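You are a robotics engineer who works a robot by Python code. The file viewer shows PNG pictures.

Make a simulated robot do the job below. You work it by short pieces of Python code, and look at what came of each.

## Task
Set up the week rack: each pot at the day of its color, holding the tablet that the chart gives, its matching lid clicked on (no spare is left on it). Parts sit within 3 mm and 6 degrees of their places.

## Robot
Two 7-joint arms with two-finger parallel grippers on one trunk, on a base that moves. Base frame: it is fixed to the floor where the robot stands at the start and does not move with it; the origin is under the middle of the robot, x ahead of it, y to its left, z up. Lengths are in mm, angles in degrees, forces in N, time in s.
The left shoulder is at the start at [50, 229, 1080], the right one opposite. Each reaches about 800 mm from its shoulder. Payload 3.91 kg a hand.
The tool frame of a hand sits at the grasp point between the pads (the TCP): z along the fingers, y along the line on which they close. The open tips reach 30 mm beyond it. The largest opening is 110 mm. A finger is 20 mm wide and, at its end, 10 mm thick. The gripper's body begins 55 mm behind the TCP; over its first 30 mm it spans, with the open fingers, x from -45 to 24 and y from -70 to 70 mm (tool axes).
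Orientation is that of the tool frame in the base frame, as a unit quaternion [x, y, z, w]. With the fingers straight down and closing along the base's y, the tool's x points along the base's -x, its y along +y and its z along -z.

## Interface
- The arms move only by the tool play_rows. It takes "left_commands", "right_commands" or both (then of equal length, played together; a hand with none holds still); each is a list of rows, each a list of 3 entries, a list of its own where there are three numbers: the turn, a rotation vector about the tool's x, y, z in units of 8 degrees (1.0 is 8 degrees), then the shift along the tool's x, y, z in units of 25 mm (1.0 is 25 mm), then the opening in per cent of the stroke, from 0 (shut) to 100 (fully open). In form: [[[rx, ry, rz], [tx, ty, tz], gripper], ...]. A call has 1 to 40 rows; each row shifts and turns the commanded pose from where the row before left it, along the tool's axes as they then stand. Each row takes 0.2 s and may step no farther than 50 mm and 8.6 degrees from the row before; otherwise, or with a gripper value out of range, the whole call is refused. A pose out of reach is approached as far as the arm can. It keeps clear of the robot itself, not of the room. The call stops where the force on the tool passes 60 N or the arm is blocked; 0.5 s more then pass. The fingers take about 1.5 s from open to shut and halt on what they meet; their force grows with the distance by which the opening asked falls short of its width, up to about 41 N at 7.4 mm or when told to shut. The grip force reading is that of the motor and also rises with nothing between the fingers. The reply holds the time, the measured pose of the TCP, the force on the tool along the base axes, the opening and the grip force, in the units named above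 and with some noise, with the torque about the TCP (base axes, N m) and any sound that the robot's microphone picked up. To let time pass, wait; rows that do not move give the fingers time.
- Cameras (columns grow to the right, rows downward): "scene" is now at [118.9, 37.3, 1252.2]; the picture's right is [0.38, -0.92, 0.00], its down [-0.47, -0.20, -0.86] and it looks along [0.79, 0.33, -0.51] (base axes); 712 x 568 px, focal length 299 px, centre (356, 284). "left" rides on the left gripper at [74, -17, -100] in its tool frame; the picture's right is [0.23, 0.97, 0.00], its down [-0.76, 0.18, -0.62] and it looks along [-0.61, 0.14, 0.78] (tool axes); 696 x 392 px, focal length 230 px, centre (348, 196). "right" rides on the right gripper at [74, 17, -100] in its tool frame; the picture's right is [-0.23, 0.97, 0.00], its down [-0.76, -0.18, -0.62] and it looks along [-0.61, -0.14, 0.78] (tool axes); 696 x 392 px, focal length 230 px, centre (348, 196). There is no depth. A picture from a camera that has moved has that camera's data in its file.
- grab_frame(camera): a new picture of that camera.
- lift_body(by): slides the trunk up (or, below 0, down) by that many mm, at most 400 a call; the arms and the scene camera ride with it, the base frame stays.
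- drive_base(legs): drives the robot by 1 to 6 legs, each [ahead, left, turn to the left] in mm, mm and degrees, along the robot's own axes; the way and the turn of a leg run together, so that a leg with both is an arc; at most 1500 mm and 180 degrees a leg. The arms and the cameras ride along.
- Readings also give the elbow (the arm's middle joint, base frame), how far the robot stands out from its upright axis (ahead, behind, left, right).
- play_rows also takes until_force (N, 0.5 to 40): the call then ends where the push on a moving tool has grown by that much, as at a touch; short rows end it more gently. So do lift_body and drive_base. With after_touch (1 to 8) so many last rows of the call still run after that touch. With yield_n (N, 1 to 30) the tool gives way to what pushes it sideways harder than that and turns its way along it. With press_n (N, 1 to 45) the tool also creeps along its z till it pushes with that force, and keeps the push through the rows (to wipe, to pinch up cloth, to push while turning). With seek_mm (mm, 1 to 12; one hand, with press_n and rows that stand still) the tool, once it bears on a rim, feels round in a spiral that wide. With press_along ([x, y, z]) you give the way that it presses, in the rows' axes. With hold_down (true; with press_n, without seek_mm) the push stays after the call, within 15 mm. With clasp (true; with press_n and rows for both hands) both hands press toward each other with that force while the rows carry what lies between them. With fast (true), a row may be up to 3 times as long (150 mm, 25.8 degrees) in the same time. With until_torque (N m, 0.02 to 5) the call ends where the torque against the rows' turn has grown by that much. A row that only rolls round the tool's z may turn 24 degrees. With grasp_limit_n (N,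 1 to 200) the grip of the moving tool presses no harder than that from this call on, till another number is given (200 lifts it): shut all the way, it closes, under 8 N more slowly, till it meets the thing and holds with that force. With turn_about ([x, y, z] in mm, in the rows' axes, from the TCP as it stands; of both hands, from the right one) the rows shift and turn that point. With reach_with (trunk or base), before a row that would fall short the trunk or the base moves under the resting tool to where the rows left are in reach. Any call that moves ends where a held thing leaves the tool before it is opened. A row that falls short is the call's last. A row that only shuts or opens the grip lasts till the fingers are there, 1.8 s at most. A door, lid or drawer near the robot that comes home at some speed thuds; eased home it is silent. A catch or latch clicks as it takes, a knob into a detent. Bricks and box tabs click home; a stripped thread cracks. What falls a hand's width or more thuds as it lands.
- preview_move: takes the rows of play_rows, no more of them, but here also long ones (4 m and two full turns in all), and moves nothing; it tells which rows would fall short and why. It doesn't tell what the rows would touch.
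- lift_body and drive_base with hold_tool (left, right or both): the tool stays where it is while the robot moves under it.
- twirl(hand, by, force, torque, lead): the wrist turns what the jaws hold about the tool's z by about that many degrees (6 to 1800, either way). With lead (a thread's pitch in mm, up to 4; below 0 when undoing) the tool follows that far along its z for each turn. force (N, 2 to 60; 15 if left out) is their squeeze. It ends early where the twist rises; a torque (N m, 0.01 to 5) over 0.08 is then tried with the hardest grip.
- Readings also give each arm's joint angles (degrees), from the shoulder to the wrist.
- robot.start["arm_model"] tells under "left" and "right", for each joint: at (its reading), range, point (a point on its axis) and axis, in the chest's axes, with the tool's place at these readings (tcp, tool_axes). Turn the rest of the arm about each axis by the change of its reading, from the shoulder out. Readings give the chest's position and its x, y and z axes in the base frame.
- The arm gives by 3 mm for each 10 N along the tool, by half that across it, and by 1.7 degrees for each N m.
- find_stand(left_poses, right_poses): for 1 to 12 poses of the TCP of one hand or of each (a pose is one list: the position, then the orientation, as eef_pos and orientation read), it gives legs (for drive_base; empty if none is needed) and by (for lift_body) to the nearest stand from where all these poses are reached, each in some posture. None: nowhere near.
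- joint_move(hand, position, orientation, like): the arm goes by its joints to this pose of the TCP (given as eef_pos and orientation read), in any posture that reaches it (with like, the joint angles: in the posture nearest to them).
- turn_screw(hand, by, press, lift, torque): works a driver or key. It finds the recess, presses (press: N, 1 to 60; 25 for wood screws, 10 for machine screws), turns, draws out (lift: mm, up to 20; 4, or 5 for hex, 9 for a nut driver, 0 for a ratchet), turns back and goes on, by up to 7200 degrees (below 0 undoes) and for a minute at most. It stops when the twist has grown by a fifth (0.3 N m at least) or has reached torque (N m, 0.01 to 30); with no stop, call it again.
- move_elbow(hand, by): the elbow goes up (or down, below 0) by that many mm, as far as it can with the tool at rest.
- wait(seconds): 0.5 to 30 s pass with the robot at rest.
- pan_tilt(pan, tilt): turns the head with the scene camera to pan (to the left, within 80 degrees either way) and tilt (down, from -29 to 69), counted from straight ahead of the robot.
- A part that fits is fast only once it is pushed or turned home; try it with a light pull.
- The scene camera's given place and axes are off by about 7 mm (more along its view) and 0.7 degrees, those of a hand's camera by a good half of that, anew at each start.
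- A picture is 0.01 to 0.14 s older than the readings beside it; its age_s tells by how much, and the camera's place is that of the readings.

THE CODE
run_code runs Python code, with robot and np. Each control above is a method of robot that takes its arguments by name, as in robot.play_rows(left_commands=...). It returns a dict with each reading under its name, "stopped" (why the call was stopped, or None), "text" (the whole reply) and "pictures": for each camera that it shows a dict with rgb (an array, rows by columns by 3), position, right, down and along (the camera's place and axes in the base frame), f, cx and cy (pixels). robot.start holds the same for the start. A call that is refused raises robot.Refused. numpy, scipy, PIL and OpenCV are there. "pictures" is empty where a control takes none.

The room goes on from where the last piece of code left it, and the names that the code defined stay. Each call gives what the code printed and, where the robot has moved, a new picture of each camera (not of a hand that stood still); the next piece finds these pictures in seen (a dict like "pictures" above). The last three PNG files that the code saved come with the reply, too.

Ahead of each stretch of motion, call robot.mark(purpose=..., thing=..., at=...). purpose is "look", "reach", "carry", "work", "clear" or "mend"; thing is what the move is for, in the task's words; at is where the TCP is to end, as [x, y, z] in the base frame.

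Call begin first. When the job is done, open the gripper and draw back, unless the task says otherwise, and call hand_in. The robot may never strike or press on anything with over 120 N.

Request:
begin()

```text
The code runs in /workdir/runs/start0.
t: 0.0
left_eef_pos: [366.0, 197.7, 1111.5]
left_orientation: [0.0, 1.0, 0.0, 0.0]
left_ft_force: [0.2, 0.2, 0.5]
left_torque: [-0.02, 0.01, -0.03]
left_grip_width: 109.9
left_gripper_force: 0.0
left_joint angles: [110.8, 47.0, -72.3, 108.8, 116.2, -115.2, 70.0]
left_elbow: [259.4, 444.1, 1166.0]
right_eef_pos: [373.5, -182.5, 1061.7]
right_orientation: [0.0, 1.0, -0.001, -0.001]
right_ft_force: [-0.6, 0.2, 0.1]
right_torque: [-0.01, 0.0, -0.02]
right_grip_width: 110.0
right_gripper_force: 0.0
right_joint angles: [97.5, 45.0, -65.1, 113.2, -71.8, 115.2, -106.6]
right_elbow: [280.0, -436.0, 1120.1]
trunk travel left (down, up): [-300.0, 203.0]
robot x, y, heading: [2.9, -0.4, 0.0]
stands out: [419.0, 295.0, 510.0, 504.0]
chest position: [-0.3, 0.0, 1080.2]
chest axes: [[1.0, 0.0, 0.0], [0.0, 1.0, 0.0], [0.0, 0.0, 1.0]]
head pan, tilt: [22.6, 31.0]
at 0 s; pictures: scene, right, left
```

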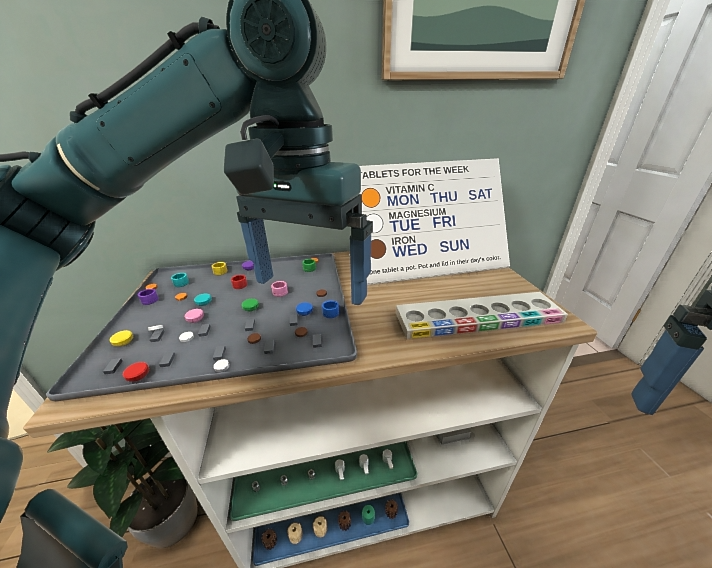

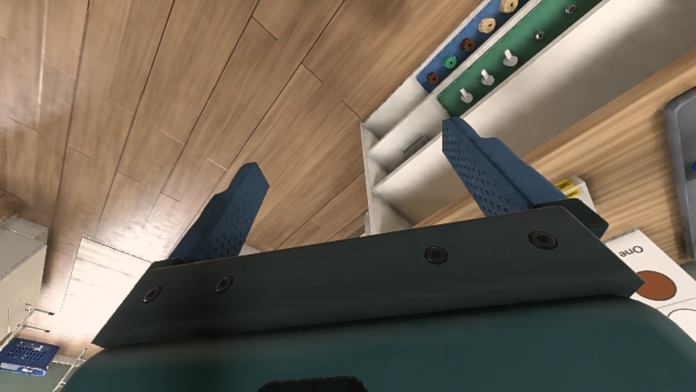

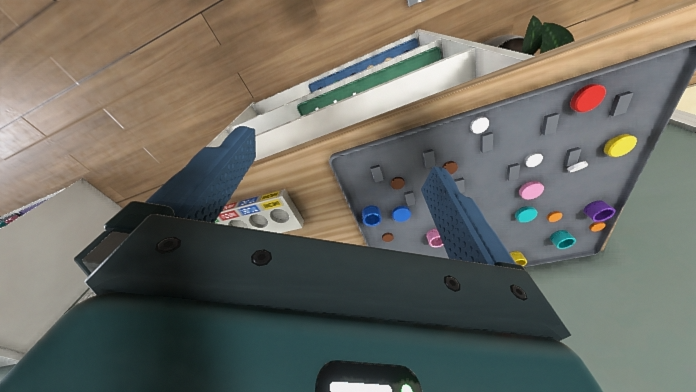

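```python
from PIL import Image
import cv2, json
print(robot.start.keys())
for k,v in robot.start['pictures'].items():
    print(k, {a:(np.round(b,4).tolist() if a!='rgb' else b.shape) for a,b in v.items()})
print(json.dumps(robot.start['arm_model'], default=lambda o: np.asarray(o).tolist()))
def crop(pic, box, s, name):
    im = Image.fromarray(np.asarray(pic['rgb']).astype(np.uint8)).crop(box)
    im = im.resize((im.width*s, im.height*s), Image.LANCZOS)
    im.save(name)
P0 = robot.start['pictures']
crop(P0['scene'], (30,235,380,415), 4, 'a.png')
crop(P0['scene'], (340,145,600,365), 5, 'b.png')
crop(P0['left'], (320,30,696,280), 4, 'c.png')
```

```text
dict_keys(['stopped', 'text', 't', 'left_eef_pos', 'left_orientation', 'left_ft_force', 'left_torque', 'left_grip_width', 'left_gripper_force', 'left_joint angles', 'left_elbow', 'right_eef_pos', 'right_orientation', 'right_ft_force', 'right_torque', 'right_grip_width', 'right_gripper_force', 'right_joint angles', 'right_elbow', 'trunk travel left (down, up)', 'robot x, y, heading', 'stands out', 'chest position', 'chest axes', 'head pan, tilt', 'pictures', 'arm_model'])
scene {'position': [118.9, 37.3, 1252.2], 'right': [0.3839, -0.9234, 0.0], 'down': [-0.4749, -0.1974, -0.8576], 'along': [0.7919, 0.3292, -0.5143], 'f': 298.9, 'cx': 356.0, 'cy': 284.0, 'age_s': 0.031, 'rgb': (568, 712, 3)}
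right {'position': [300.1, -167.1, 1160.8], 'right': [0.2265, 0.974, -0.0001], 'down': [0.7609, -0.1768, 0.6242], 'along': [0.608, -0.1415, -0.7812], 'f': 230.2, 'cx': 348.0, 'cy': 196.0, 'age_s': 0.019, 'rgb': (392, 696, 3)}
left {'position': [292.5, 179.0, 1211.1], 'right': [-0.2275, 0.9737, -0.0018], 'down': [0.7614, 0.1791, 0.623], 'along': [0.607, 0.1403, -0.7822], 'f': 230.2, 'cx': 348.0, 'cy': 196.0, 'age_s': 0.026, 'rgb': (392, 696, 3)}
{"left": {"at": [110.76, 47.04, -72.28, 108.8, 116.23, -115.17, 70.03], "range": [[-66.0, 170.0], [-23.0, 147.0], [-147.0, 147.0], [2.0, 144.0], [-164.0, 164.0], [-115.0, 115.0], [-172.0, 172.0]], "point": [[50.0, 164.6, 0.0], [50.0, 229.0, 0.0], [109.3, 297.1, 22.5], [258.4, 442.9, 85.5], [303.7, 370.9, 134.3], [366.9, 197.4, 221.1], [366.9, 197.4, 166.1]], "axis": [[0.0, -1.0, 0.0], [-0.3544, 0.0, 0.9351], [-0.6373, -0.7318, -0.2415], [0.5458, -0.2074, -0.8118], [-0.3095, 0.8504, -0.4254], [-0.9397, -0.342, 0.0001], [0.0, 0.0001, 1.0]], "slides": [false, false, false, false, false, false, false], "tcp": [366.9, 197.4, 31.1], "tool_axes": [[-1.0, -0.0005, 0.0], [-0.0005, 1.0, -0.0001], [0.0, -0.0001, -1.0]]}, "right": {"at": [97.54, 45.02, -65.07, 113.16, -71.79, 115.16, -106.57], "range": [[-66.0, 170.0], [-23.0, 147.0], [-147.0, 147.0], [2.0, 144.0], [-164.0, 164.0], [-115.0, 115.0], [-172.0, 172.0]], "point": [[50.0, -164.6, 0.0], [50.0, -229.0, 0.0], [115.2, -294.8, 8.6], [278.9, -435.4, 38.8], [321.1, -360.1, 85.2], [373.7, -183.1, 172.0], [373.7, -183.1, 117.0]], "axis": [[0.0, -1.0, 0.0], [0.1311, 0.0, -0.9914], [0.7008, -0.7073, 0.0927], [-0.4145, -0.298, 0.8599], [0.2581, 0.8676, 0.4251], [-0.9585, 0.2851, 0.0001], [-0.0001, -0.0001, -1.0]], "slides": [false, false, false, false, false, false, false], "tcp": [373.7, -183.1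, -18.0], "tool_axes": [[-1.0, -0.0001, 0.0001], [-0.0001, 1.0, -0.0001], [-0.0001, -0.0001, -1.0]]}}
at 0 s; pictures: a.png, b.png, c.png
```

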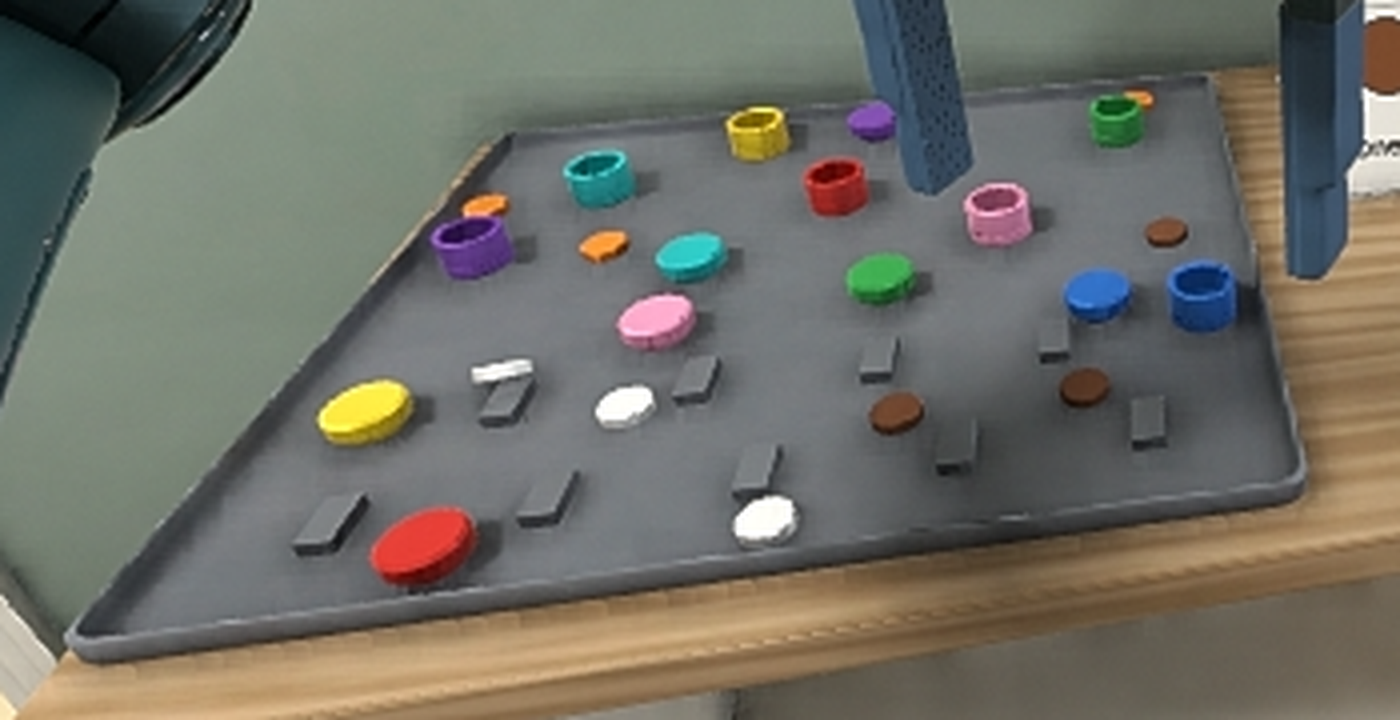

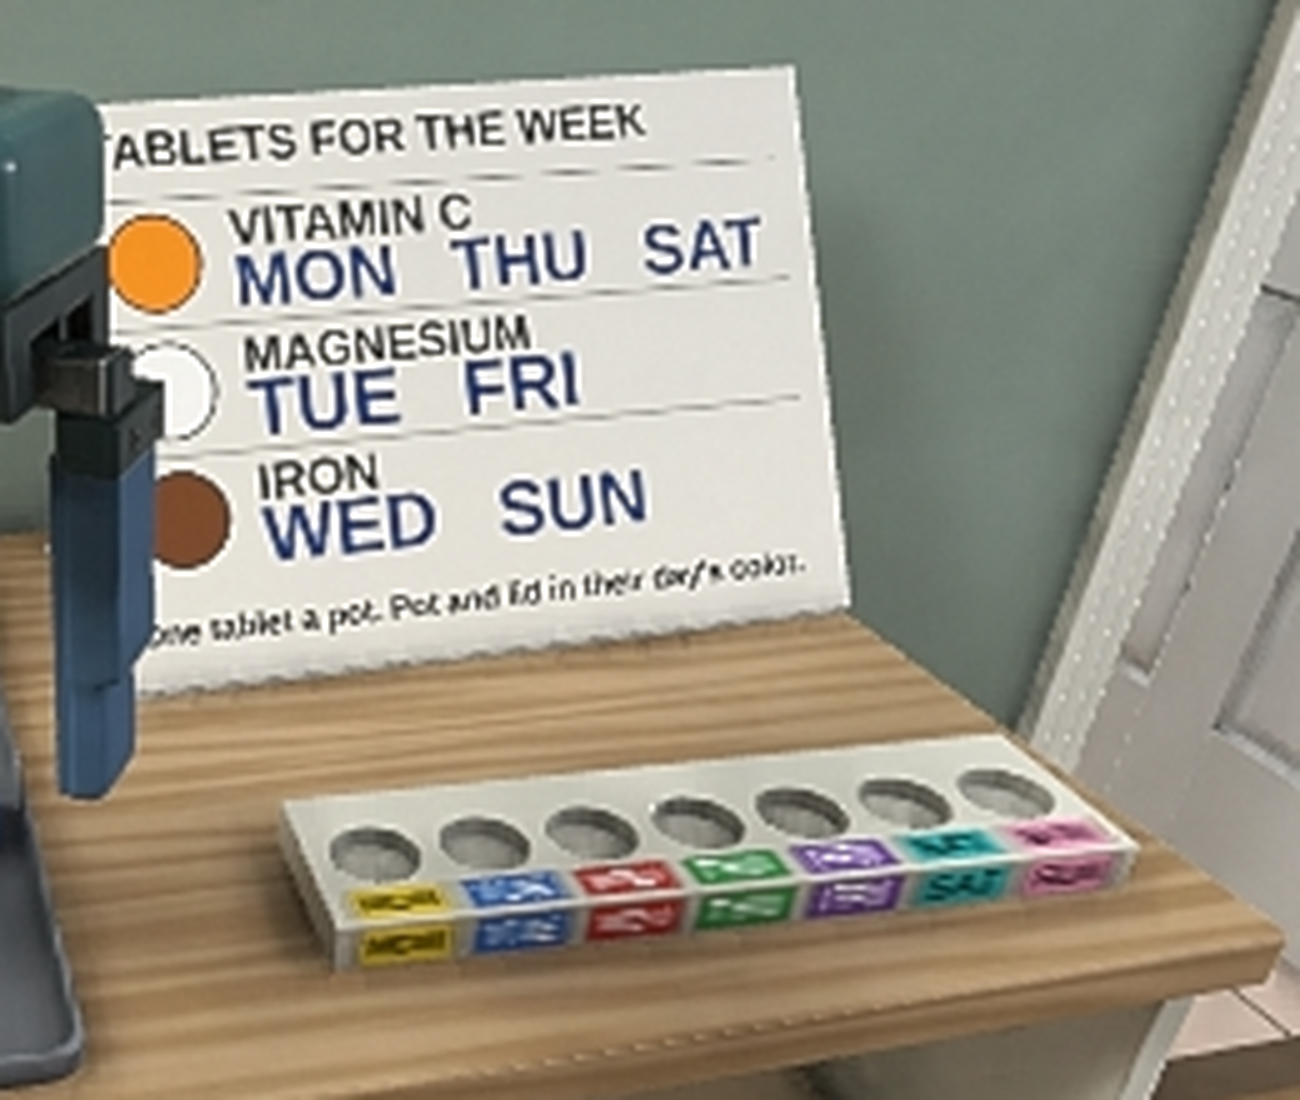

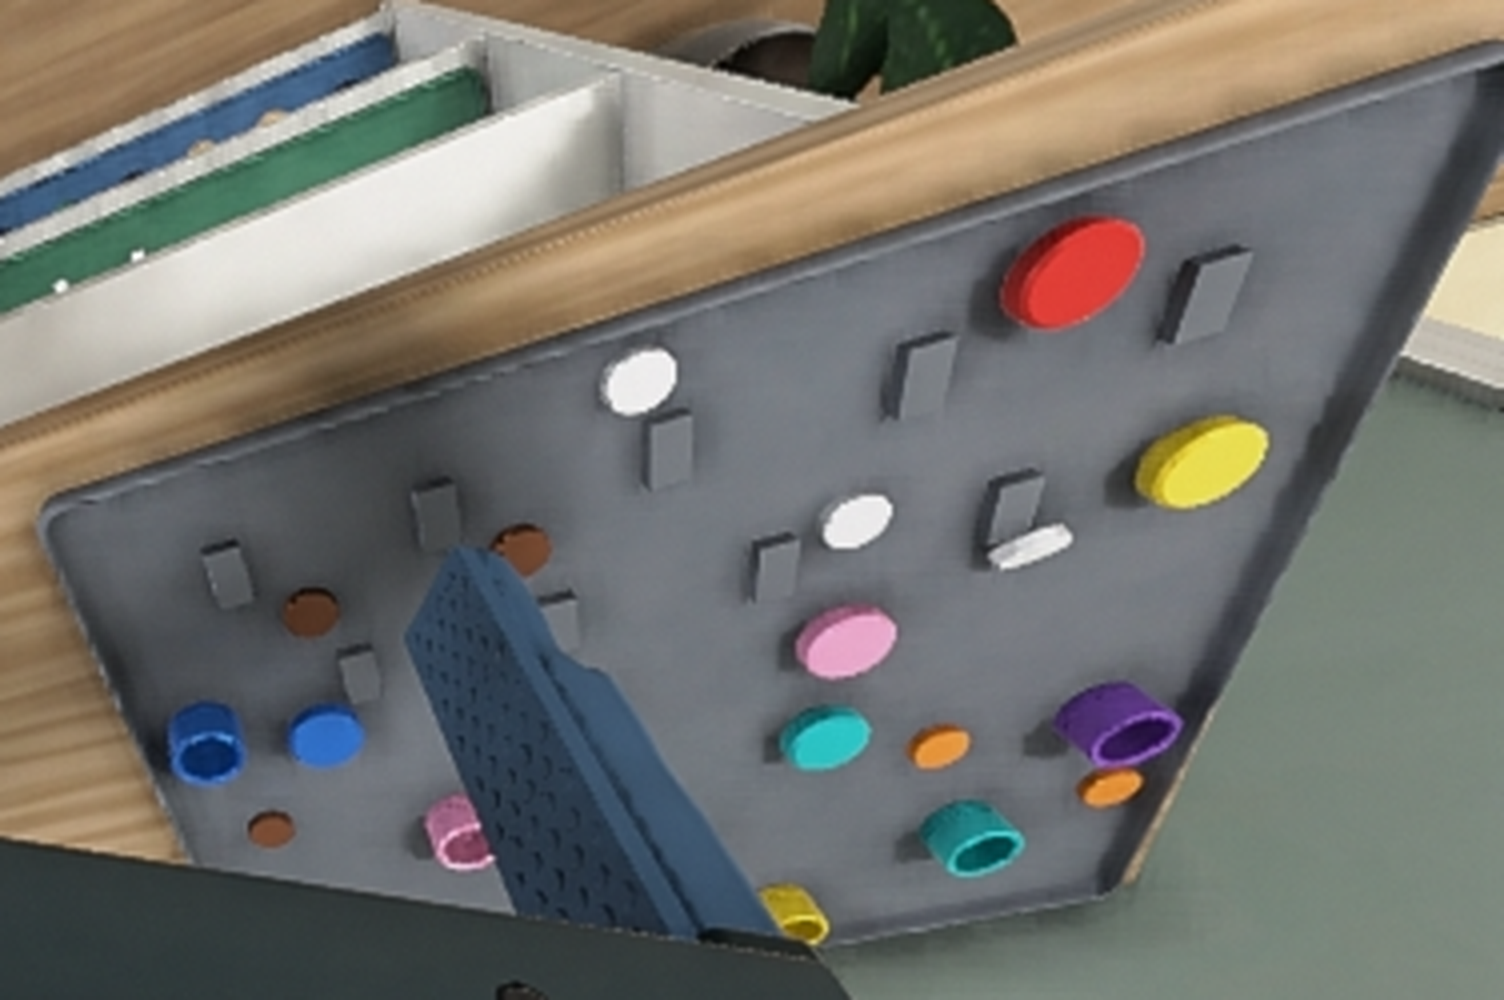

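```python
from scipy.spatial.transform import Rotation as R
def ray(p,u,v):
    d=np.array(p['along'])+np.array(p['right'])*(u-p['cx'])/p['f']+np.array(p['down'])*(v-p['cy'])/p['f']
    return np.array(p['position'],float), d/np.linalg.norm(d)
def tri(obs):
    A=np.zeros((3,3));b=np.zeros(3)
    rs=[ray(*o) for o in obs]
    for o,d in rs:
        M=np.eye(3)-np.outer(d,d);A+=M;b+=M@o
    X=np.linalg.solve(A,b)
    return X,[np.linalg.norm(np.cross(X-o,d)) for o,d in rs]
def onz(p,u,v,z):
    o,d=ray(p,u,v);return o+d*(z-o[2])/d[2]
def proj(p,X):
    d=np.asarray(X,float)-np.array(p['position'])
    a=d@np.array(p['along'])
    return np.stack([p['cx']+p['f']*(d@np.array(p['right']))/a,p['cy']+p['f']*(d@np.array(p['down']))/a],-1)
S=lambda x,y:(P0['scene'],30+x/4,235+y/4)
L=lambda x,y:(P0['left'],320+x/4,30+y/4)
pairs={'red lid':((423,540),(1075,273)),'yellow lid':((365,405),(1206,465)),'pink lid':((656,315),(848,644)),'teal lid':((690,252),(828,741)),
'blue lid':((1097,289),(327,738)),'white1':((765,517),(641,382)),'white2':((625,402),(858,522)),'white3':((502,370),(1032,547)),'brown1':((1084,384),(311,613)),'brown2':((896,410),(524,550)),'brown3':((1166,230),(271,830)),
'or1':((604,243),(941,749)),'or2':((486,204),(1112,789)),'blue pot':((1203,277),(207,759)),'purple pot':((470,232),(1135,738)),'teal pot':((599,165),(985,852)),'tray fr':((1300,478),(48,505)),'tray bl':((508,135),(1112,893))}
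for k,(a,b) in pairs.items():
    X,e=tri([S(*a),L(*b)]);print(k,X.round(1),np.round(e,1))
r=robot.grab_frame(camera='scene'); print(r.keys()); print(r['text'])
```

```text
red lid [309.1 531.3 863.5] [4.9 4.9]
yellow lid [357.9 642.8 865. ] [6.2 6.2]
pink lid [475.5 581.6 854.5] [4.7 4.7]
teal lid [536.4 622.7 849.3] [5.2 5.2]
blue lid [599.5 368.8 846.1] [0.7 0.7]
white1 [384.  415.5 849.3] [3. 3.]
white2 [419.1 544.  848.6] [4.9 4.9]
white3 [409.5 619.2 855. ] [6.2 6.2]
brown1 [523.8 331.2 845.3] [0.6 0.6]
brown2 [468.5 411.4 845.5] [3.2 3.2]
brown3 [688.  370.4 834.8] [0.3 0.3]
or1 [529.4 689.3 844.9] [6.4 6.4]
or2 [523.9 782.3 857.1] [7.6 7.6]
blue pot [612.5 304.5 863.8] [0.2 0.2]
purple pot [480.3 729.9 874.7] [8.1 8.1]
teal pot [570.4 730.6 872.8] [7.9 7.9]
tray fr [487.  194.1 861.7] [1.9 1.9]
tray bl [587.7 840.7 865.9] [9. 9.]
dict_keys(['stopped', 'text', 'taken', 'pictures'])
taken
at 0 s; pictures: none, as the robot has not moved
```

```python
def ortho(p,z,x0,x1,y0,y1,s=1.0,grid=50,M=None):
    # image: up = +x, left = +y
    W=int((y1-y0)*s);H=int((x1-x0)*s)
    ys=y1-(np.arange(W)+.5)/s; xs=x1-(np.arange(H)+.5)/s
    Y,X=np.meshgrid(ys,xs)
    Pw=np.stack([X,Y,np.full_like(X,z)],-1)
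    if M is not None: Pw=Pw@M[:3,:3].T+M[:3,3]
    uv=proj(p,Pw).astype(np.float32)
    im=cv2.remap(np.asarray(p['rgb']).astype(np.uint8),uv[...,0]-.5,uv[...,1]-.5,cv2.INTER_CUBIC)
    if grid:
        for x in np.arange(np.ceil(x0/grid)*grid,x1,grid):
            r=int((x1-x)*s);cv2.line(im,(0,r),(12,r),(255,0,0),1);cv2.putText(im,str(int(x)),(14,r+4),0,.4,(255,255,0),1)
        for y in np.arange(np.ceil(y0/grid)*grid,y1,grid):
            c=int((y1-y)*s);cv2.line(im,(c,0),(c,12),(255,0,0),1);cv2.putText(im,str(int(y)),(c-12,24),0,.4,(255,255,0),1)
    return im
Image.fromarray(ortho(P0['scene'],845,150,1000,-250,900,1.2)).save('a.png')
Image.fromarray(ortho(P0['left'],845,150,1000,-250,900,1.2)).save('b.png')
for n,uv in {'tab FL':(24,428),'tab FR':(597,332),'tab BR':(508,266),'tab BL':(153,270),'rack FL':(407,329),'rack FR':(568,314),'rack BL':(396.5,305),'rack BR':(541,292)}.items():
    print(n,onz(P0['scene'],*uv,840 if n[0]=='t' else 858).round(0))
print(robot.grab_frame(camera='scene')['taken'])
```

```text
tab FL [180. 597. 840.]
tab FR [ 767. -245.  840.]
tab BR [1024.  -77.  840.]
tab BL [600. 877. 840.]
rack FL [600. 124. 858.]
rack FR [ 786. -190.  858.]
rack BL [675. 168. 858.]
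rack BR [ 865. -144.  858.]
at 0 s; pictures: a.png, b.png
```

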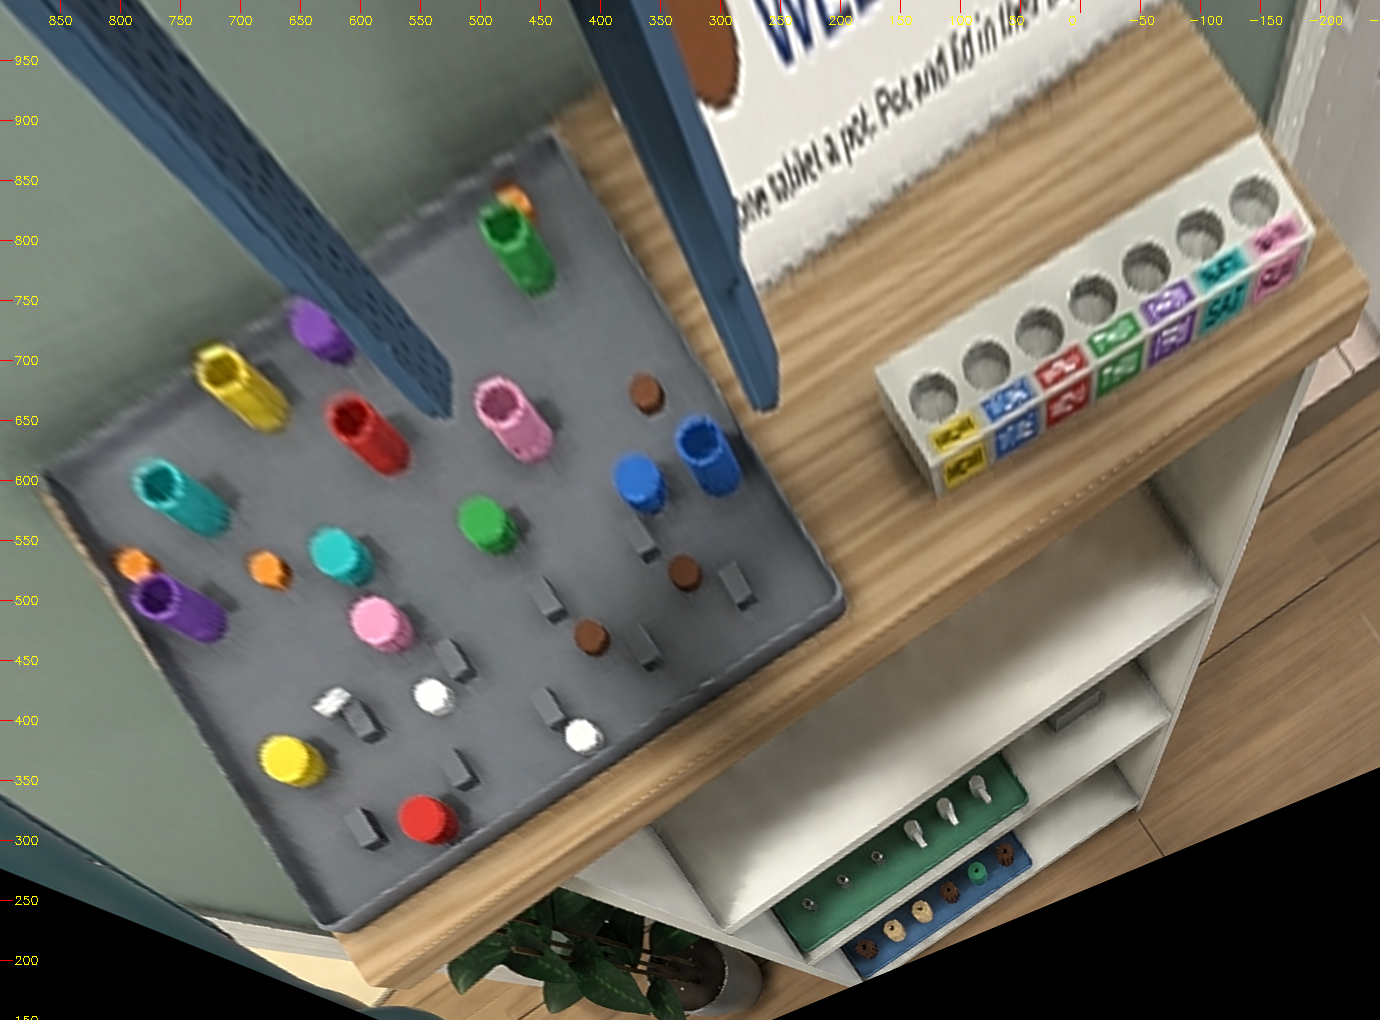

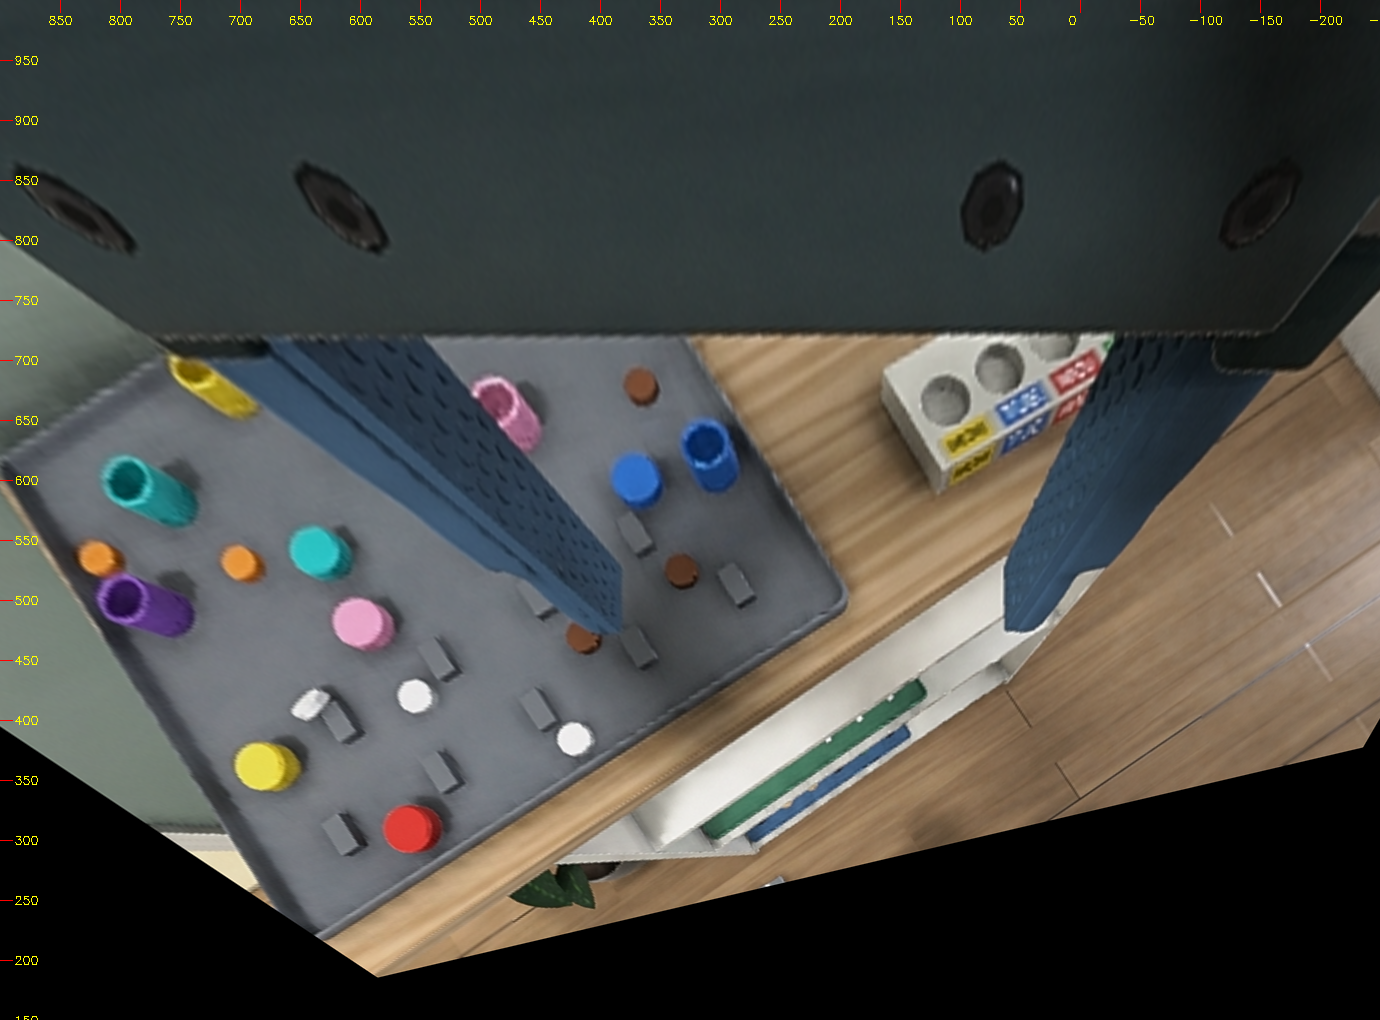

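```python
th=np.radians(32); nA=np.array([np.cos(th),np.sin(th),0]); nB=np.array([-np.sin(th),np.cos(th),0])
def ab(X): return np.array([np.dot(X[:2],nA[:2]),np.dot(X[:2],nB[:2])])
def xy(a,b): return (a*nA+b*nB)[:2]
def qdown(yaw,lean=0):
    # yaw: direction (deg) in which the tool's -x points (camera is behind); lean: fingers tip toward that direction
    return (R.from_euler('z',yaw,degrees=True)*R.from_euler('y',-lean,degrees=True)*R.from_quat([0,1,0,0])).as_quat()
def pose(x,y,z,yaw,lean=0): return [float(x),float(y),float(z)]+[float(a) for a in qdown(yaw,lean)]
for nm,ps in {'far orange':[pose(830,470,870,32)],'sun':[pose(835,-145,900,0)],'both':[pose(830,470,870,32),pose(835,-145,900,-10),pose(524,782,870,60)],
              'wall':[pose(1000,600,870,32)],'wall2':[pose(1200,700,870,32)]}.items():
    r=robot.find_stand(left_poses=ps); print(nm,r['text'])
```

```text
far orange legs: [[225.0, 0.0, 0.0], [0.0, 0.0, -30.0]]
by: 0.0
sun legs: [[375.0, -225.0, 0.0]]
by: 0.0
both legs: None
by: None
wall legs: None
by: None
wall2 legs: None
by: None
at 0 s; pictures: scene
```

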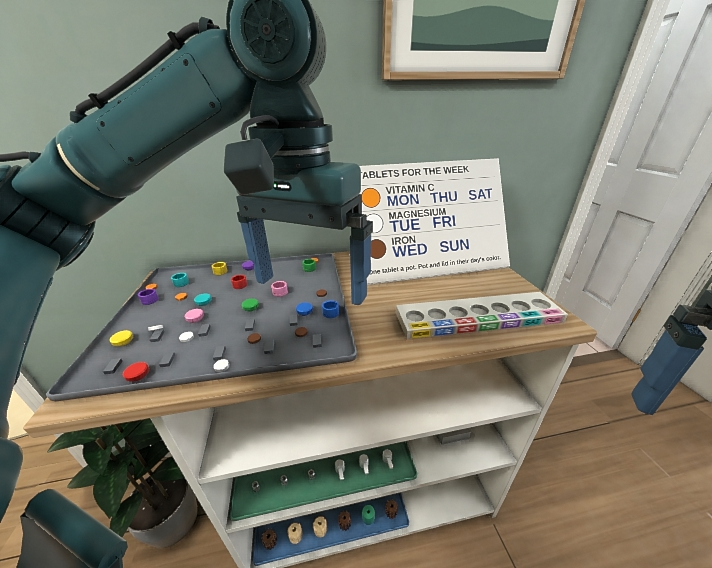

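```python
def standinfo(r):
    if r['legs'] is None: return None
    x,y,h=2.9,-0.4,0
    for l in r['legs']:
        c,s=np.cos(np.radians(h)),np.sin(np.radians(h))
        x+=l[0]*c-l[1]*s;y+=l[0]*s+l[1]*c;h+=l[2]
    c,s=np.cos(np.radians(h)),np.sin(np.radians(h))
    sh=np.array([x+50*c-229*s,y+50*s+229*c])
    return dict(xy=(round(x),round(y)),ab=ab(np.array([x,y])).round(0).tolist(),h=h,sh=ab(sh).round(0).tolist(),by=r['by'])
for a in (900,950,975,1000,1025,1050,1075,1100):
    for b in (-50,):
        x,y=xy(a,b)
        print(a,b,standinfo(robot.find_stand(left_poses=[pose(x,y,900,32)])))
for lean in (10,20,30):
    print(lean,standinfo(robot.find_stand(left_poses=[pose(830,470,870,32,lean),pose(835,-145,900,-30,lean),pose(524,782,870,75,lean)])))
```

```text
900 -50 {'xy': (228, 0), 'ab': [193.0, -121.0], 'h': -30.0, 'sh': [419.0, -58.0], 'by': 0.0}
950 -50 {'xy': (228, 0), 'ab': [193.0, -121.0], 'h': -30.0, 'sh': [419.0, -58.0], 'by': 0.0}
975 -50 {'xy': (228, 0), 'ab': [193.0, -121.0], 'h': -30.0, 'sh': [419.0, -58.0], 'by': 0.0}
1000 -50 None
1025 -50 None
1050 -50 None
1075 -50 None
1100 -50 None
10 None
20 {'xy': (228, 0), 'ab': [193.0, -121.0], 'h': -30.0, 'sh': [419.0, -58.0], 'by': 0.0}
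30 {'xy': (228, 0), 'ab': [193.0, -121.0], 'h': -15.0, 'sh': [395.0, -1.0], 'by': 0.0}
at 0 s; pictures: scene
```

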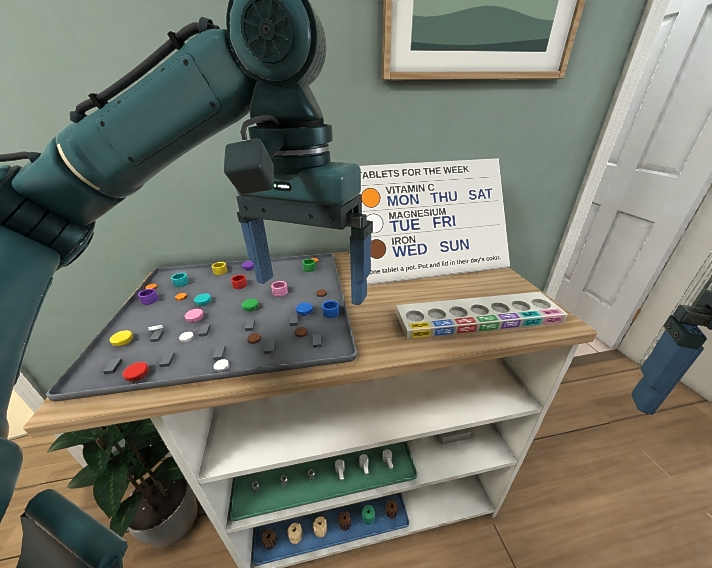

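```python
robot.mark(purpose='look',thing='floor between base and cabinet',at=[366,198,1111])
r=robot.pan_tilt(pan=22.6,tilt=66)
print(r['text'])
```

```text
t: 1.4
left_eef_pos: [366.0, 197.7, 1111.5]
left_orientation: [0.0, 1.0, 0.0, 0.0]
left_ft_force: [-0.4, 0.6, -0.1]
left_torque: [0.02, -0.02, 0.0]
left_grip_width: 109.9
left_gripper_force: 0.0
left_joint angles: [110.8, 47.0, -72.3, 108.8, 116.2, -115.2, 70.0]
left_elbow: [259.4, 444.1, 1166.0]
right_eef_pos: [373.5, -182.6, 1061.7]
right_orientation: [0.0, 1.0, -0.001, -0.001]
right_ft_force: [1.9, -0.3, 0.5]
right_torque: [-0.01, -0.01, -0.02]
right_grip_width: 110.0
right_gripper_force: 0.1
right_joint angles: [97.5, 45.0, -65.1, 113.2, -71.8, 115.2, -106.6]
right_elbow: [280.0, -436.0, 1120.1]
trunk travel left (down, up): [-300.0, 203.0]
robot x, y, heading: [2.9, -0.4, 0.0]
stands out: [419.0, 295.0, 510.0, 504.0]
chest position: [-0.3, 0.0, 1080.2]
chest axes: [[1.0, 0.0, 0.0], [0.0, 1.0, 0.0], [0.0, 0.0, 1.0]]
head pan, tilt: [22.6, 65.9]
at 1 s; pictures: scene
```

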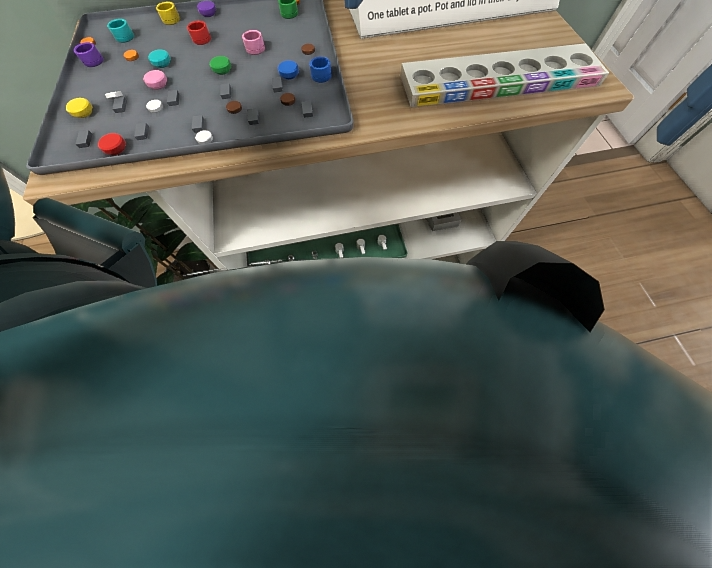

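```python
P1=dict(seen)
from scipy.optimize import least_squares
AM=robot.start['arm_model']
def fk(q,hand='left',full=False):
    m=AM[hand];Rm=np.eye(3);t=np.zeros(3);pts=[]
    for i in range(7):
        ax=np.array(m['axis'][i]);ax=ax/np.linalg.norm(ax);p=np.array(m['point'][i])
        pts.append(Rm@p+t)
        Ri=R.from_rotvec(ax*np.radians(q[i]-m['at'][i])).as_matrix()
        t=Rm@(p-Ri@p)+t;Rm=Rm@Ri
    X=Rm@np.array(m['tcp'])+t;A=Rm@np.array(m['tool_axes']).T
    return (X,A,pts) if full else (X,A)
LO=np.array(AM['left']['range'])[:,0];HI=np.array(AM['left']['range'])[:,1]
def ik(X,A,q0,hand='left',w=0.02):
    def f(q):
        x,a=fk(q,hand)
        return np.r_[x-X,np.degrees(R.from_matrix(a@A.T).as_rotvec())*3,w*(q-q0)]
    s=least_squares(f,np.clip(q0,LO+3.1,HI-3.1),bounds=(LO+3,HI-3))
    return s.x,np.linalg.norm(s.fun[:6])
q0=np.array(AM['left']['at'])
pts=fk(q0,full=True)[2]
print(np.linalg.norm(pts[3]-pts[1]),np.linalg.norm(pts[5]-pts[3]),np.linalg.norm(pts[5]-fk(q0)[0]))
for e in (2,10,20,30,40,144):
    q=q0.copy();q[3]=e;p=fk(q,full=True)[2];print(e,np.linalg.norm(p[5]-p[1]).round(1))
res=set()
for b in range(-300,400,35):
    for a in (980,1000,1020):
        x,y=xy(a,b)
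        s=standinfo(robot.find_stand(left_poses=[pose(x,y,1000 if b>-100 else 1200,32)]))
        if s: res.add((s['ab'][0],s['ab'][1],s['h'],s['sh'][0]))
print(sorted(res))
```

```text
310.634866040501 300.71557990898975 190.0
2 610.6
10 611.2
20 607.7
30 599.6
40 586.9
144 226.7
[(185.0, 149.0, -60.0, 412.0), (185.0, 149.0, -30.0, 411.0), (193.0, -121.0, -60.0, 420.0), (193.0, -121.0, -30.0, 419.0), (201.0, -391.0, -30.0, 427.0), (217.0, 483.0, -60.0, 444.0), (591.0, -900.0, 0.0, 754.0)]
at 1 s; pictures: scene
```

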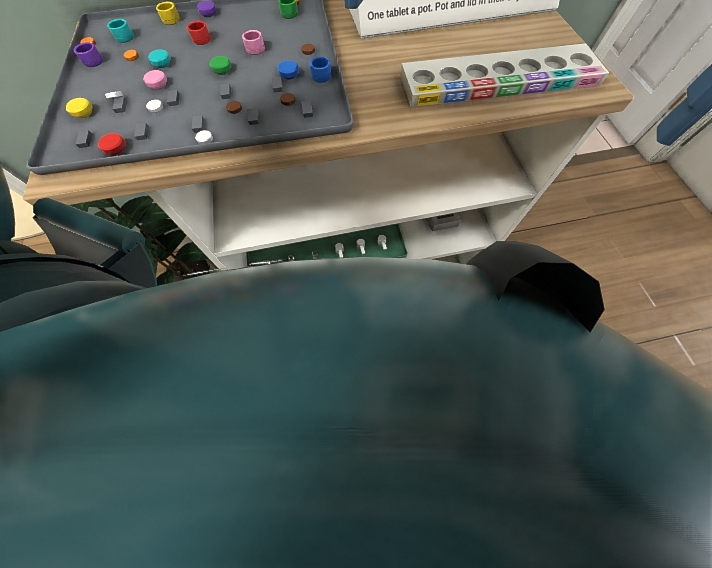

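```python
sc=P0['scene']
print('cab foot',ab(onz(sc,495,517,0)).round(), 'edge',[ab(onz(sc,*uv,835)).round() for uv in [(24,428),(300,378),(597,332)]])
items={'yellow pot':(758,119,868),'red pot':(836,171,868),'teal pot':(599,165,868),'purple pot':(470,232,868),'pink pot':(998,198,868),'green pot':(1116,106,868),'blue pot':(1203,277,868),
'red lid':(423,540,852),'yellow lid':(365,405,852),'pink lid':(656,315,852),'teal lid':(690,252,852),'blue lid':(1097,289,852),'green lid':(881,272,852),'purple lid':(873,116,852),
'white1':(765,517,846),'white2':(625,402,846),'white3':(502,370,850),'brown1':(1084,384,846),'brown2':(896,410,846),'brown3':(1166,230,846),'or1':(604,243,846),'or2':(486,204,846),'or3':(1137,98,846)}
pos={k:onz(*S(v[0],v[1]),v[2]) for k,v in items.items()}
for i,(u,v) in enumerate([(375,853),(484,842),(591,832),(698,823),(802,813),(904,804),(1006,794)]):
    pos['h%d'%i]=onz(sc,340+u/5,145+v/5,858)
for k,v in pos.items(): print(k,v.round(),ab(v).round())
def tochest(X,st):
    x,y,h,zc=st;Rz=R.from_euler('z',h,degrees=True).as_matrix()
    return Rz.T@(np.array(X)-[x,y,zc]),Rz
for h in (0,-10,-20,-30,-40):
  for b in (-150,-120,-90,-60):
    x,y=xy(205,b);c,s=np.cos(np.radians(h)),np.sin(np.radians(h));sh=np.array([x+50*c-229*s,y+50*s+229*c])
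    d={k:np.linalg.norm(v[:2]-sh) for k,v in pos.items()}
    ds=sorted(d.items(),key=lambda t:-t[1])
    print(h,b,[(k,round(v)) for k,v in ds[:5]],[(k,round(v)) for k,v in ds[-3:]])
```

```text
cab foot [ 517. -596.] edge [array([473., 417.]), array([502.,   6.]), array([ 525., -622.])]
yellow pot [661. 676. 868.] [919. 224.]
red pot [623. 575. 868.] [833. 157.]
teal pot [570. 723. 868.] [867. 311.]
purple pot [482. 725. 868.] [793. 360.]
pink pot [635. 458. 868.] [781.  52.]
green pot [774. 455. 868.] [898. -24.]
blue pot [607. 302. 868.] [675. -66.]
red lid [315. 538. 852.] [552. 290.]
yellow lid [364. 652. 852.] [654. 360.]
pink lid [477. 578. 852.] [711. 237.]
teal lid [532. 611. 852.] [775. 236.]
blue lid [593. 364. 852.] [696.  -6.]
green lid [559. 490. 852.] [734. 119.]
purple lid [719. 629. 852.] [943. 152.]
white1 [387. 415. 846.] [548. 147.]
white2 [421. 540. 846.] [643. 235.]
white3 [412. 616. 850.] [676. 304.]
brown1 [523. 330. 846.] [619.   3.]
brown2 [469. 408. 846.] [614.  97.]
brown3 [672. 362. 846.] [762. -50.]
or1 [525. 676. 846.] [804. 295.]
or2 [530. 787. 846.] [866. 387.]
or3 [830. 471. 846.] [954. -40.]
h0 [652. 119. 858.] [ 616. -244.]
h1 [678.  77. 858.] [ 616. -294.]
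h2 [704.  34. 858.] [ 615. -344.]
h3 [729.  -9. 858.] [ 613. -394.]
h4 [755. -52. 858.] [ 613. -445.]
h5 [781. -95. 858.] [ 612. -495.]
h6 [ 808. -139.  858.] [ 611. -546.]
0 -150 [('or2', 619), ('h6', 614), ('purple lid', 590), ('or3', 588), ('yellow pot', 587)] [('brown2', 258), ('brown1', 251), ('white1', 221)]
0 -120 [('h6', 642), ('or2', 602), ('h5', 595), ('or3', 591), ('purple lid', 584)] [('brown1', 254), ('brown2', 250), ('white1', 205)]
0 -90 [('h6', 670), ('h5', 622), ('or3', 597), ('or2', 586), ('purple lid', 579)] [('brown1', 261), ('brown2', 246), ('white1', 192)]
0 -60 [('h6', 698), ('h5', 650), ('h4', 604), ('or3', 603), ('purple lid', 576)] [('red lid', 258), ('brown2', 245), ('white1', 184)]
-10 -150 [('or2', 618), ('h6', 575), ('yellow pot', 574), ('teal pot', 572), ('purple lid', 572)] [('brown2', 245), ('brown1', 224), ('white1', 221)]
-10 -120 [('h6', 603), ('or2', 599), ('purple lid', 564), ('yellow pot', 563), ('or3', 561)] [('brown2', 233), ('brown1', 224), ('white1', 201)]
-10 -90 [('h6', 631), ('h5', 583), ('or2', 581), ('or3', 565), ('purple lid', 558)] [('brown1', 228), ('brown2', 224), ('white1', 183)]
-10 -60 [('h6', 659), ('h5', 611), ('or3', 570), ('h4', 565), ('or2', 564)] [('brown1', 236), ('brown2', 220), ('white1', 168)]
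-20 -150 [('or2', 626), ('teal pot', 577), ('yellow pot', 571), ('purple lid', 564), ('purple pot', 556)] [('brown2', 246), ('white1', 236), ('brown1', 209)]
-20 -120 [('or2', 605), ('h6', 563), ('teal pot', 558), ('yellow pot', 558), ('purple lid', 554)] [('brown2', 229), ('white1', 212), ('brown1', 204)]
-20 -90 [('h6', 591), ('or2', 586), ('yellow pot', 545), ('purple lid', 545), ('h5', 543)] [('brown2', 215), ('brown1', 203), ('white1', 189)]
-20 -60 [('h6', 619), ('h5', 571), ('or2', 567), ('or3', 543), ('purple lid', 538)] [('brown1', 206), ('brown2', 205), ('white1', 169)]
-30 -150 [('or2', 643), ('teal pot', 591), ('yellow pot', 578), ('purple pot', 575), ('purple lid', 565)] [('blue pot', 245), ('h0', 243), ('brown1', 208)]
-30 -120 [('or2', 621), ('teal pot', 571), ('yellow pot', 563), ('purple lid', 553), ('purple pot', 552)] [('brown2', 239), ('white1', 235), ('brown1', 197)]
-30 -90 [('or2', 600), ('teal pot', 552), ('h6', 550), ('yellow pot', 548), ('purple lid', 543)] [('brown2', 221), ('white1', 210), ('brown1', 191)]
-30 -60 [('or2', 580), ('h6', 579), ('yellow pot', 535), ('teal pot', 534), ('purple lid', 534)] [('brown2', 206), ('brown1', 188), ('white1', 186)]
-40 -150 [('or2', 668), ('teal pot', 613), ('purple pot', 602), ('yellow pot', 595), ('purple lid', 577)] [('h1', 244), ('brown1', 222), ('h0', 213)]
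-40 -120 [('or2', 646), ('teal pot', 592), ('purple pot', 578), ('yellow pot', 577), ('purple lid', 563)] [('blue pot', 238), ('h0', 231), ('brown1', 206)]
-40 -90 [('or2', 623), ('teal pot', 572), ('yellow pot', 561), ('purple pot', 555), ('purple lid', 550)] [('brown2', 240), ('blue pot', 236), ('brown1', 194)]
-40 -60 [('or2', 602), ('teal pot', 552), ('yellow pot', 546), ('purple lid', 539), ('h6', 538)] [('brown2', 221), ('white1', 214), ('brown1', 185)]
at 1 s; pictures: none, as the robot has not moved
```

```python
def Rq(yaw,lean=0): return R.from_quat(qdown(yaw,lean)).as_matrix()
def path_ik(st,X0,y0,X1,y1,q,n=6):
    for t in np.linspace(0,1,n+1)[1:]:
        Xc,Rz=tochest(X0+(X1-X0)*t,st)
        q,e=ik(Xc,Rz.T@Rq(y0+(y1-y0)*t),q,w=0.05)
    return q,e
for h,b,zc in ((-22,-95,1170),):
    x,y=xy(198,b);st=(x,y,h,zc);print(st)
    Rz=R.from_euler('z',h,degrees=True).as_matrix()
    Xs=Rz@np.array([366,198,31])+[x,y,zc]
    hub=np.r_[xy(740,-120),960]
    qh,e=path_ik(st,Xs,h,hub,-20,q0);print('hub',qh.round(),e)
    for k,v in pos.items():
        yaw=-58 if k[0]=='h' else 32
        X=np.r_[v[:2],872 if k[0]!='h' else 890]
        q,e=path_ik(st,hub,-20,X,yaw,qh)
        el=Rz@fk(q,full=True)[2][3]+[x,y,zc]
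        print(k,q.round(),round(e,1),ab(el).round(),round(el[2]))
```

```text
(np.float64(218.2558531411268), np.float64(24.359445183314108), -22, 1170)
hub [ 86.  91. -90. 118.  88. -86.  28.] 0.013769992984196842
yellow pot [  87.  101. -114.   53.  108.  -69.    2.] 0.1 [636. 215.] 1164
red pot [  84.  116. -107.   89.   93.  -67.   26.] 0.0 [576. 263.] 1176
teal pot [  95.  114. -116.   54.  101.  -72.   -7.] 0.1 [585. 257.] 1152
purple pot [  94.  129. -111.   65.   96.  -72.  -10.] 0.0 [514. 292.] 1151
pink pot [  81.  112. -105.  109.   86.  -67.   51.] 0.0 [592. 253.] 1181
green pot [ 79.  88. -99.  79.  94. -70.  44.] 0.0 [680. 157.] 1161
blue pot [  77.  101. -103.  131.   74.  -69.   87.] 0.0 [640. 211.] 1174
red lid [  39.  144. -130.  120.  130.  -15.  -19.] 0.3 [474. 246.] 1349
yellow lid [  65.  144. -120.   93.  115.  -46.  -12.] 0.0 [441. 294.] 1263
pink lid [  85.  142. -110.  107.   87.  -66.   19.] 0.0 [445. 308.] 1184
teal lid [  86.  131. -109.   94.   91.  -68.   17.] 0.0 [503. 296.] 1175
blue lid [  79.  112. -106.  128.   77.  -67.   73.] 0.0 [595. 250.] 1184
green lid [  82.  127. -108.  115.   84.  -66.   43.] 0.0 [521. 290.] 1188
purple lid [  80.   94. -107.   54.  107.  -69.   10.] 0.1 [662. 184.] 1165
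white1 [  48.  144. -120.  141.   69.  -30.   52.] 9.8 [462. 265.] 1322
white2 [  59.  144. -114.  118.   96.  -42.   20.] 0.1 [448. 285.] 1285
white3 [  70.  144. -115.  101.  102.  -51.    4.] 0.1 [438. 299.] 1246
brown1 [  78.  118. -111.  141.   69.  -66.   81.] 6.1 [568. 267.] 1190
brown2 [  78.  140. -115.  140.   70.  -62.   56.] 0.0 [452. 305.] 1207
brown3 [  79.   99. -101.  113.   83.  -69.   69.] 0.0 [645. 205.] 1172
or1 [  90.  127. -111.   77.   95.  -70.    3.] 0.0 [521. 290.] 1162
or2 [ 117.  108. -129.   23.   99.  -78.  -29.] 0.5 [617. 228.] 1123
or3 [ 77.  77. -96.  58.  98. -73.  34.] 0.0 [704. 104.] 1148
h0 [ 80.  63. -96. 122.  78. -79.  25.] 0.0 [720.  32.] 1139
h1 [ 80.  54. -95. 114.  79. -80.  25.] 0.0 [721. -18.] 1135
h2 [ 81.  45. -95. 104.  81. -81.  23.] 0.0 [714. -65.] 1131
h3 [ 81.  36. -94.  92.  82. -81.  21.] 0.0 [ 700. -111.] 1128
h4 [ 81.  27. -93.  79.  84. -82.  17.] 0.0 [ 679. -155.] 1126
h5 [ 81.  17. -93.  63.  85. -82.  11.] 0.0 [ 647. -199.] 1124
h6 [ 81.   4. -92.  40.  86. -82.   0.] 0.1 [ 593. -249.] 1123
at 1 s; pictures: none, as the robot has not moved
```

```python
robot.mark(purpose='look',thing='tray and week rack',at=[366,198,1111])
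r=robot.pan_tilt(pan=42,tilt=42)
P2=r['pictures']
robot.mark(purpose='reach',thing='stand at the tray and week rack',at=[631,70,1190])
r=robot.drive_base(legs=[[215,24,0],[0,0,-22]])
print(r['text']); P3=r['pictures']
if not r['stopped']:
    r=robot.lift_body(by=80); print(r['text'])
```

```text
t: 5.6
left_eef_pos: [628.0, 70.2, 1110.8]
left_orientation: [0.19, 0.982, 0.0, 0.0]
left_ft_force: [0.0, 0.3, 1.2]
left_torque: [0.0, 0.0, 0.01]
left_grip_width: 109.9
left_gripper_force: 0.2
left_joint angles: [110.8, 47.0, -72.3, 108.8, 116.2, -115.2, 70.0]
left_elbow: [619.2, 336.0, 1163.5]
right_eef_pos: [493.1, -285.8, 1061.1]
right_orientation: [0.189, 0.982, 0.0, 0.0]
right_ft_force: [-0.1, 0.8, -0.2]
right_torque: [0.01, 0.02, 0.0]
right_grip_width: 110.0
right_gripper_force: 0.0
right_joint angles: [97.5, 45.0, -65.1, 113.2, -71.8, 115.1, -106.6]
right_elbow: [306.6, -483.0, 1118.2]
trunk travel left (down, up): [-300.0, 203.0]
robot x, y, heading: [213.0, 24.4, -21.9]
stands out: [419.0, 295.0, 510.0, 504.0]
chest position: [214.5, 24.5, 1080.2]
chest axes: [[0.9277, -0.3733, 0.0], [0.3733, 0.9277, -0.0002], [0.0001, 0.0002, 1.0]]
head pan, tilt: [42.0, 42.0]
t: 7.1
left_eef_pos: [628.5, 69.7, 1190.6]
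left_orientation: [0.19, 0.982, 0.0, 0.0]
left_ft_force: [-0.1, 0.3, -0.8]
left_torque: [0.0, 0.0, 0.01]
left_grip_width: 109.9
left_gripper_force: 0.0
left_joint angles: [110.2, 47.1, -72.0, 109.0, 116.0, -115.2, 70.1]
left_elbow: [621.5, 339.3, 1245.9]
right_eef_pos: [492.1, -286.3, 1142.4]
right_orientation: [0.191, 0.982, 0.0, 0.0]
right_ft_force: [-0.1, -0.2, 0.4]
right_torque: [0.01, 0.0, 0.0]
right_grip_width: 110.0
right_gripper_force: 0.0
right_joint angles: [97.1, 45.2, -65.0, 113.4, -72.1, 115.0, -106.6]
right_elbow: [309.3, -485.6, 1198.5]
trunk travel left (down, up): [-380.0, 123.0]
robot x, y, heading: [213.0, 24.4, -21.9]
stands out: [419.0, 295.0, 511.0, 504.0]
chest position: [214.6, 23.6, 1161.5]
chest axes: [[0.9275, -0.3737, -0.0003], [0.3737, 0.9275, 0.0], [0.0003, -0.0001, 1.0]]
head pan, tilt: [42.0, 42.0]
at 7 s; pictures: scene, right, left
```

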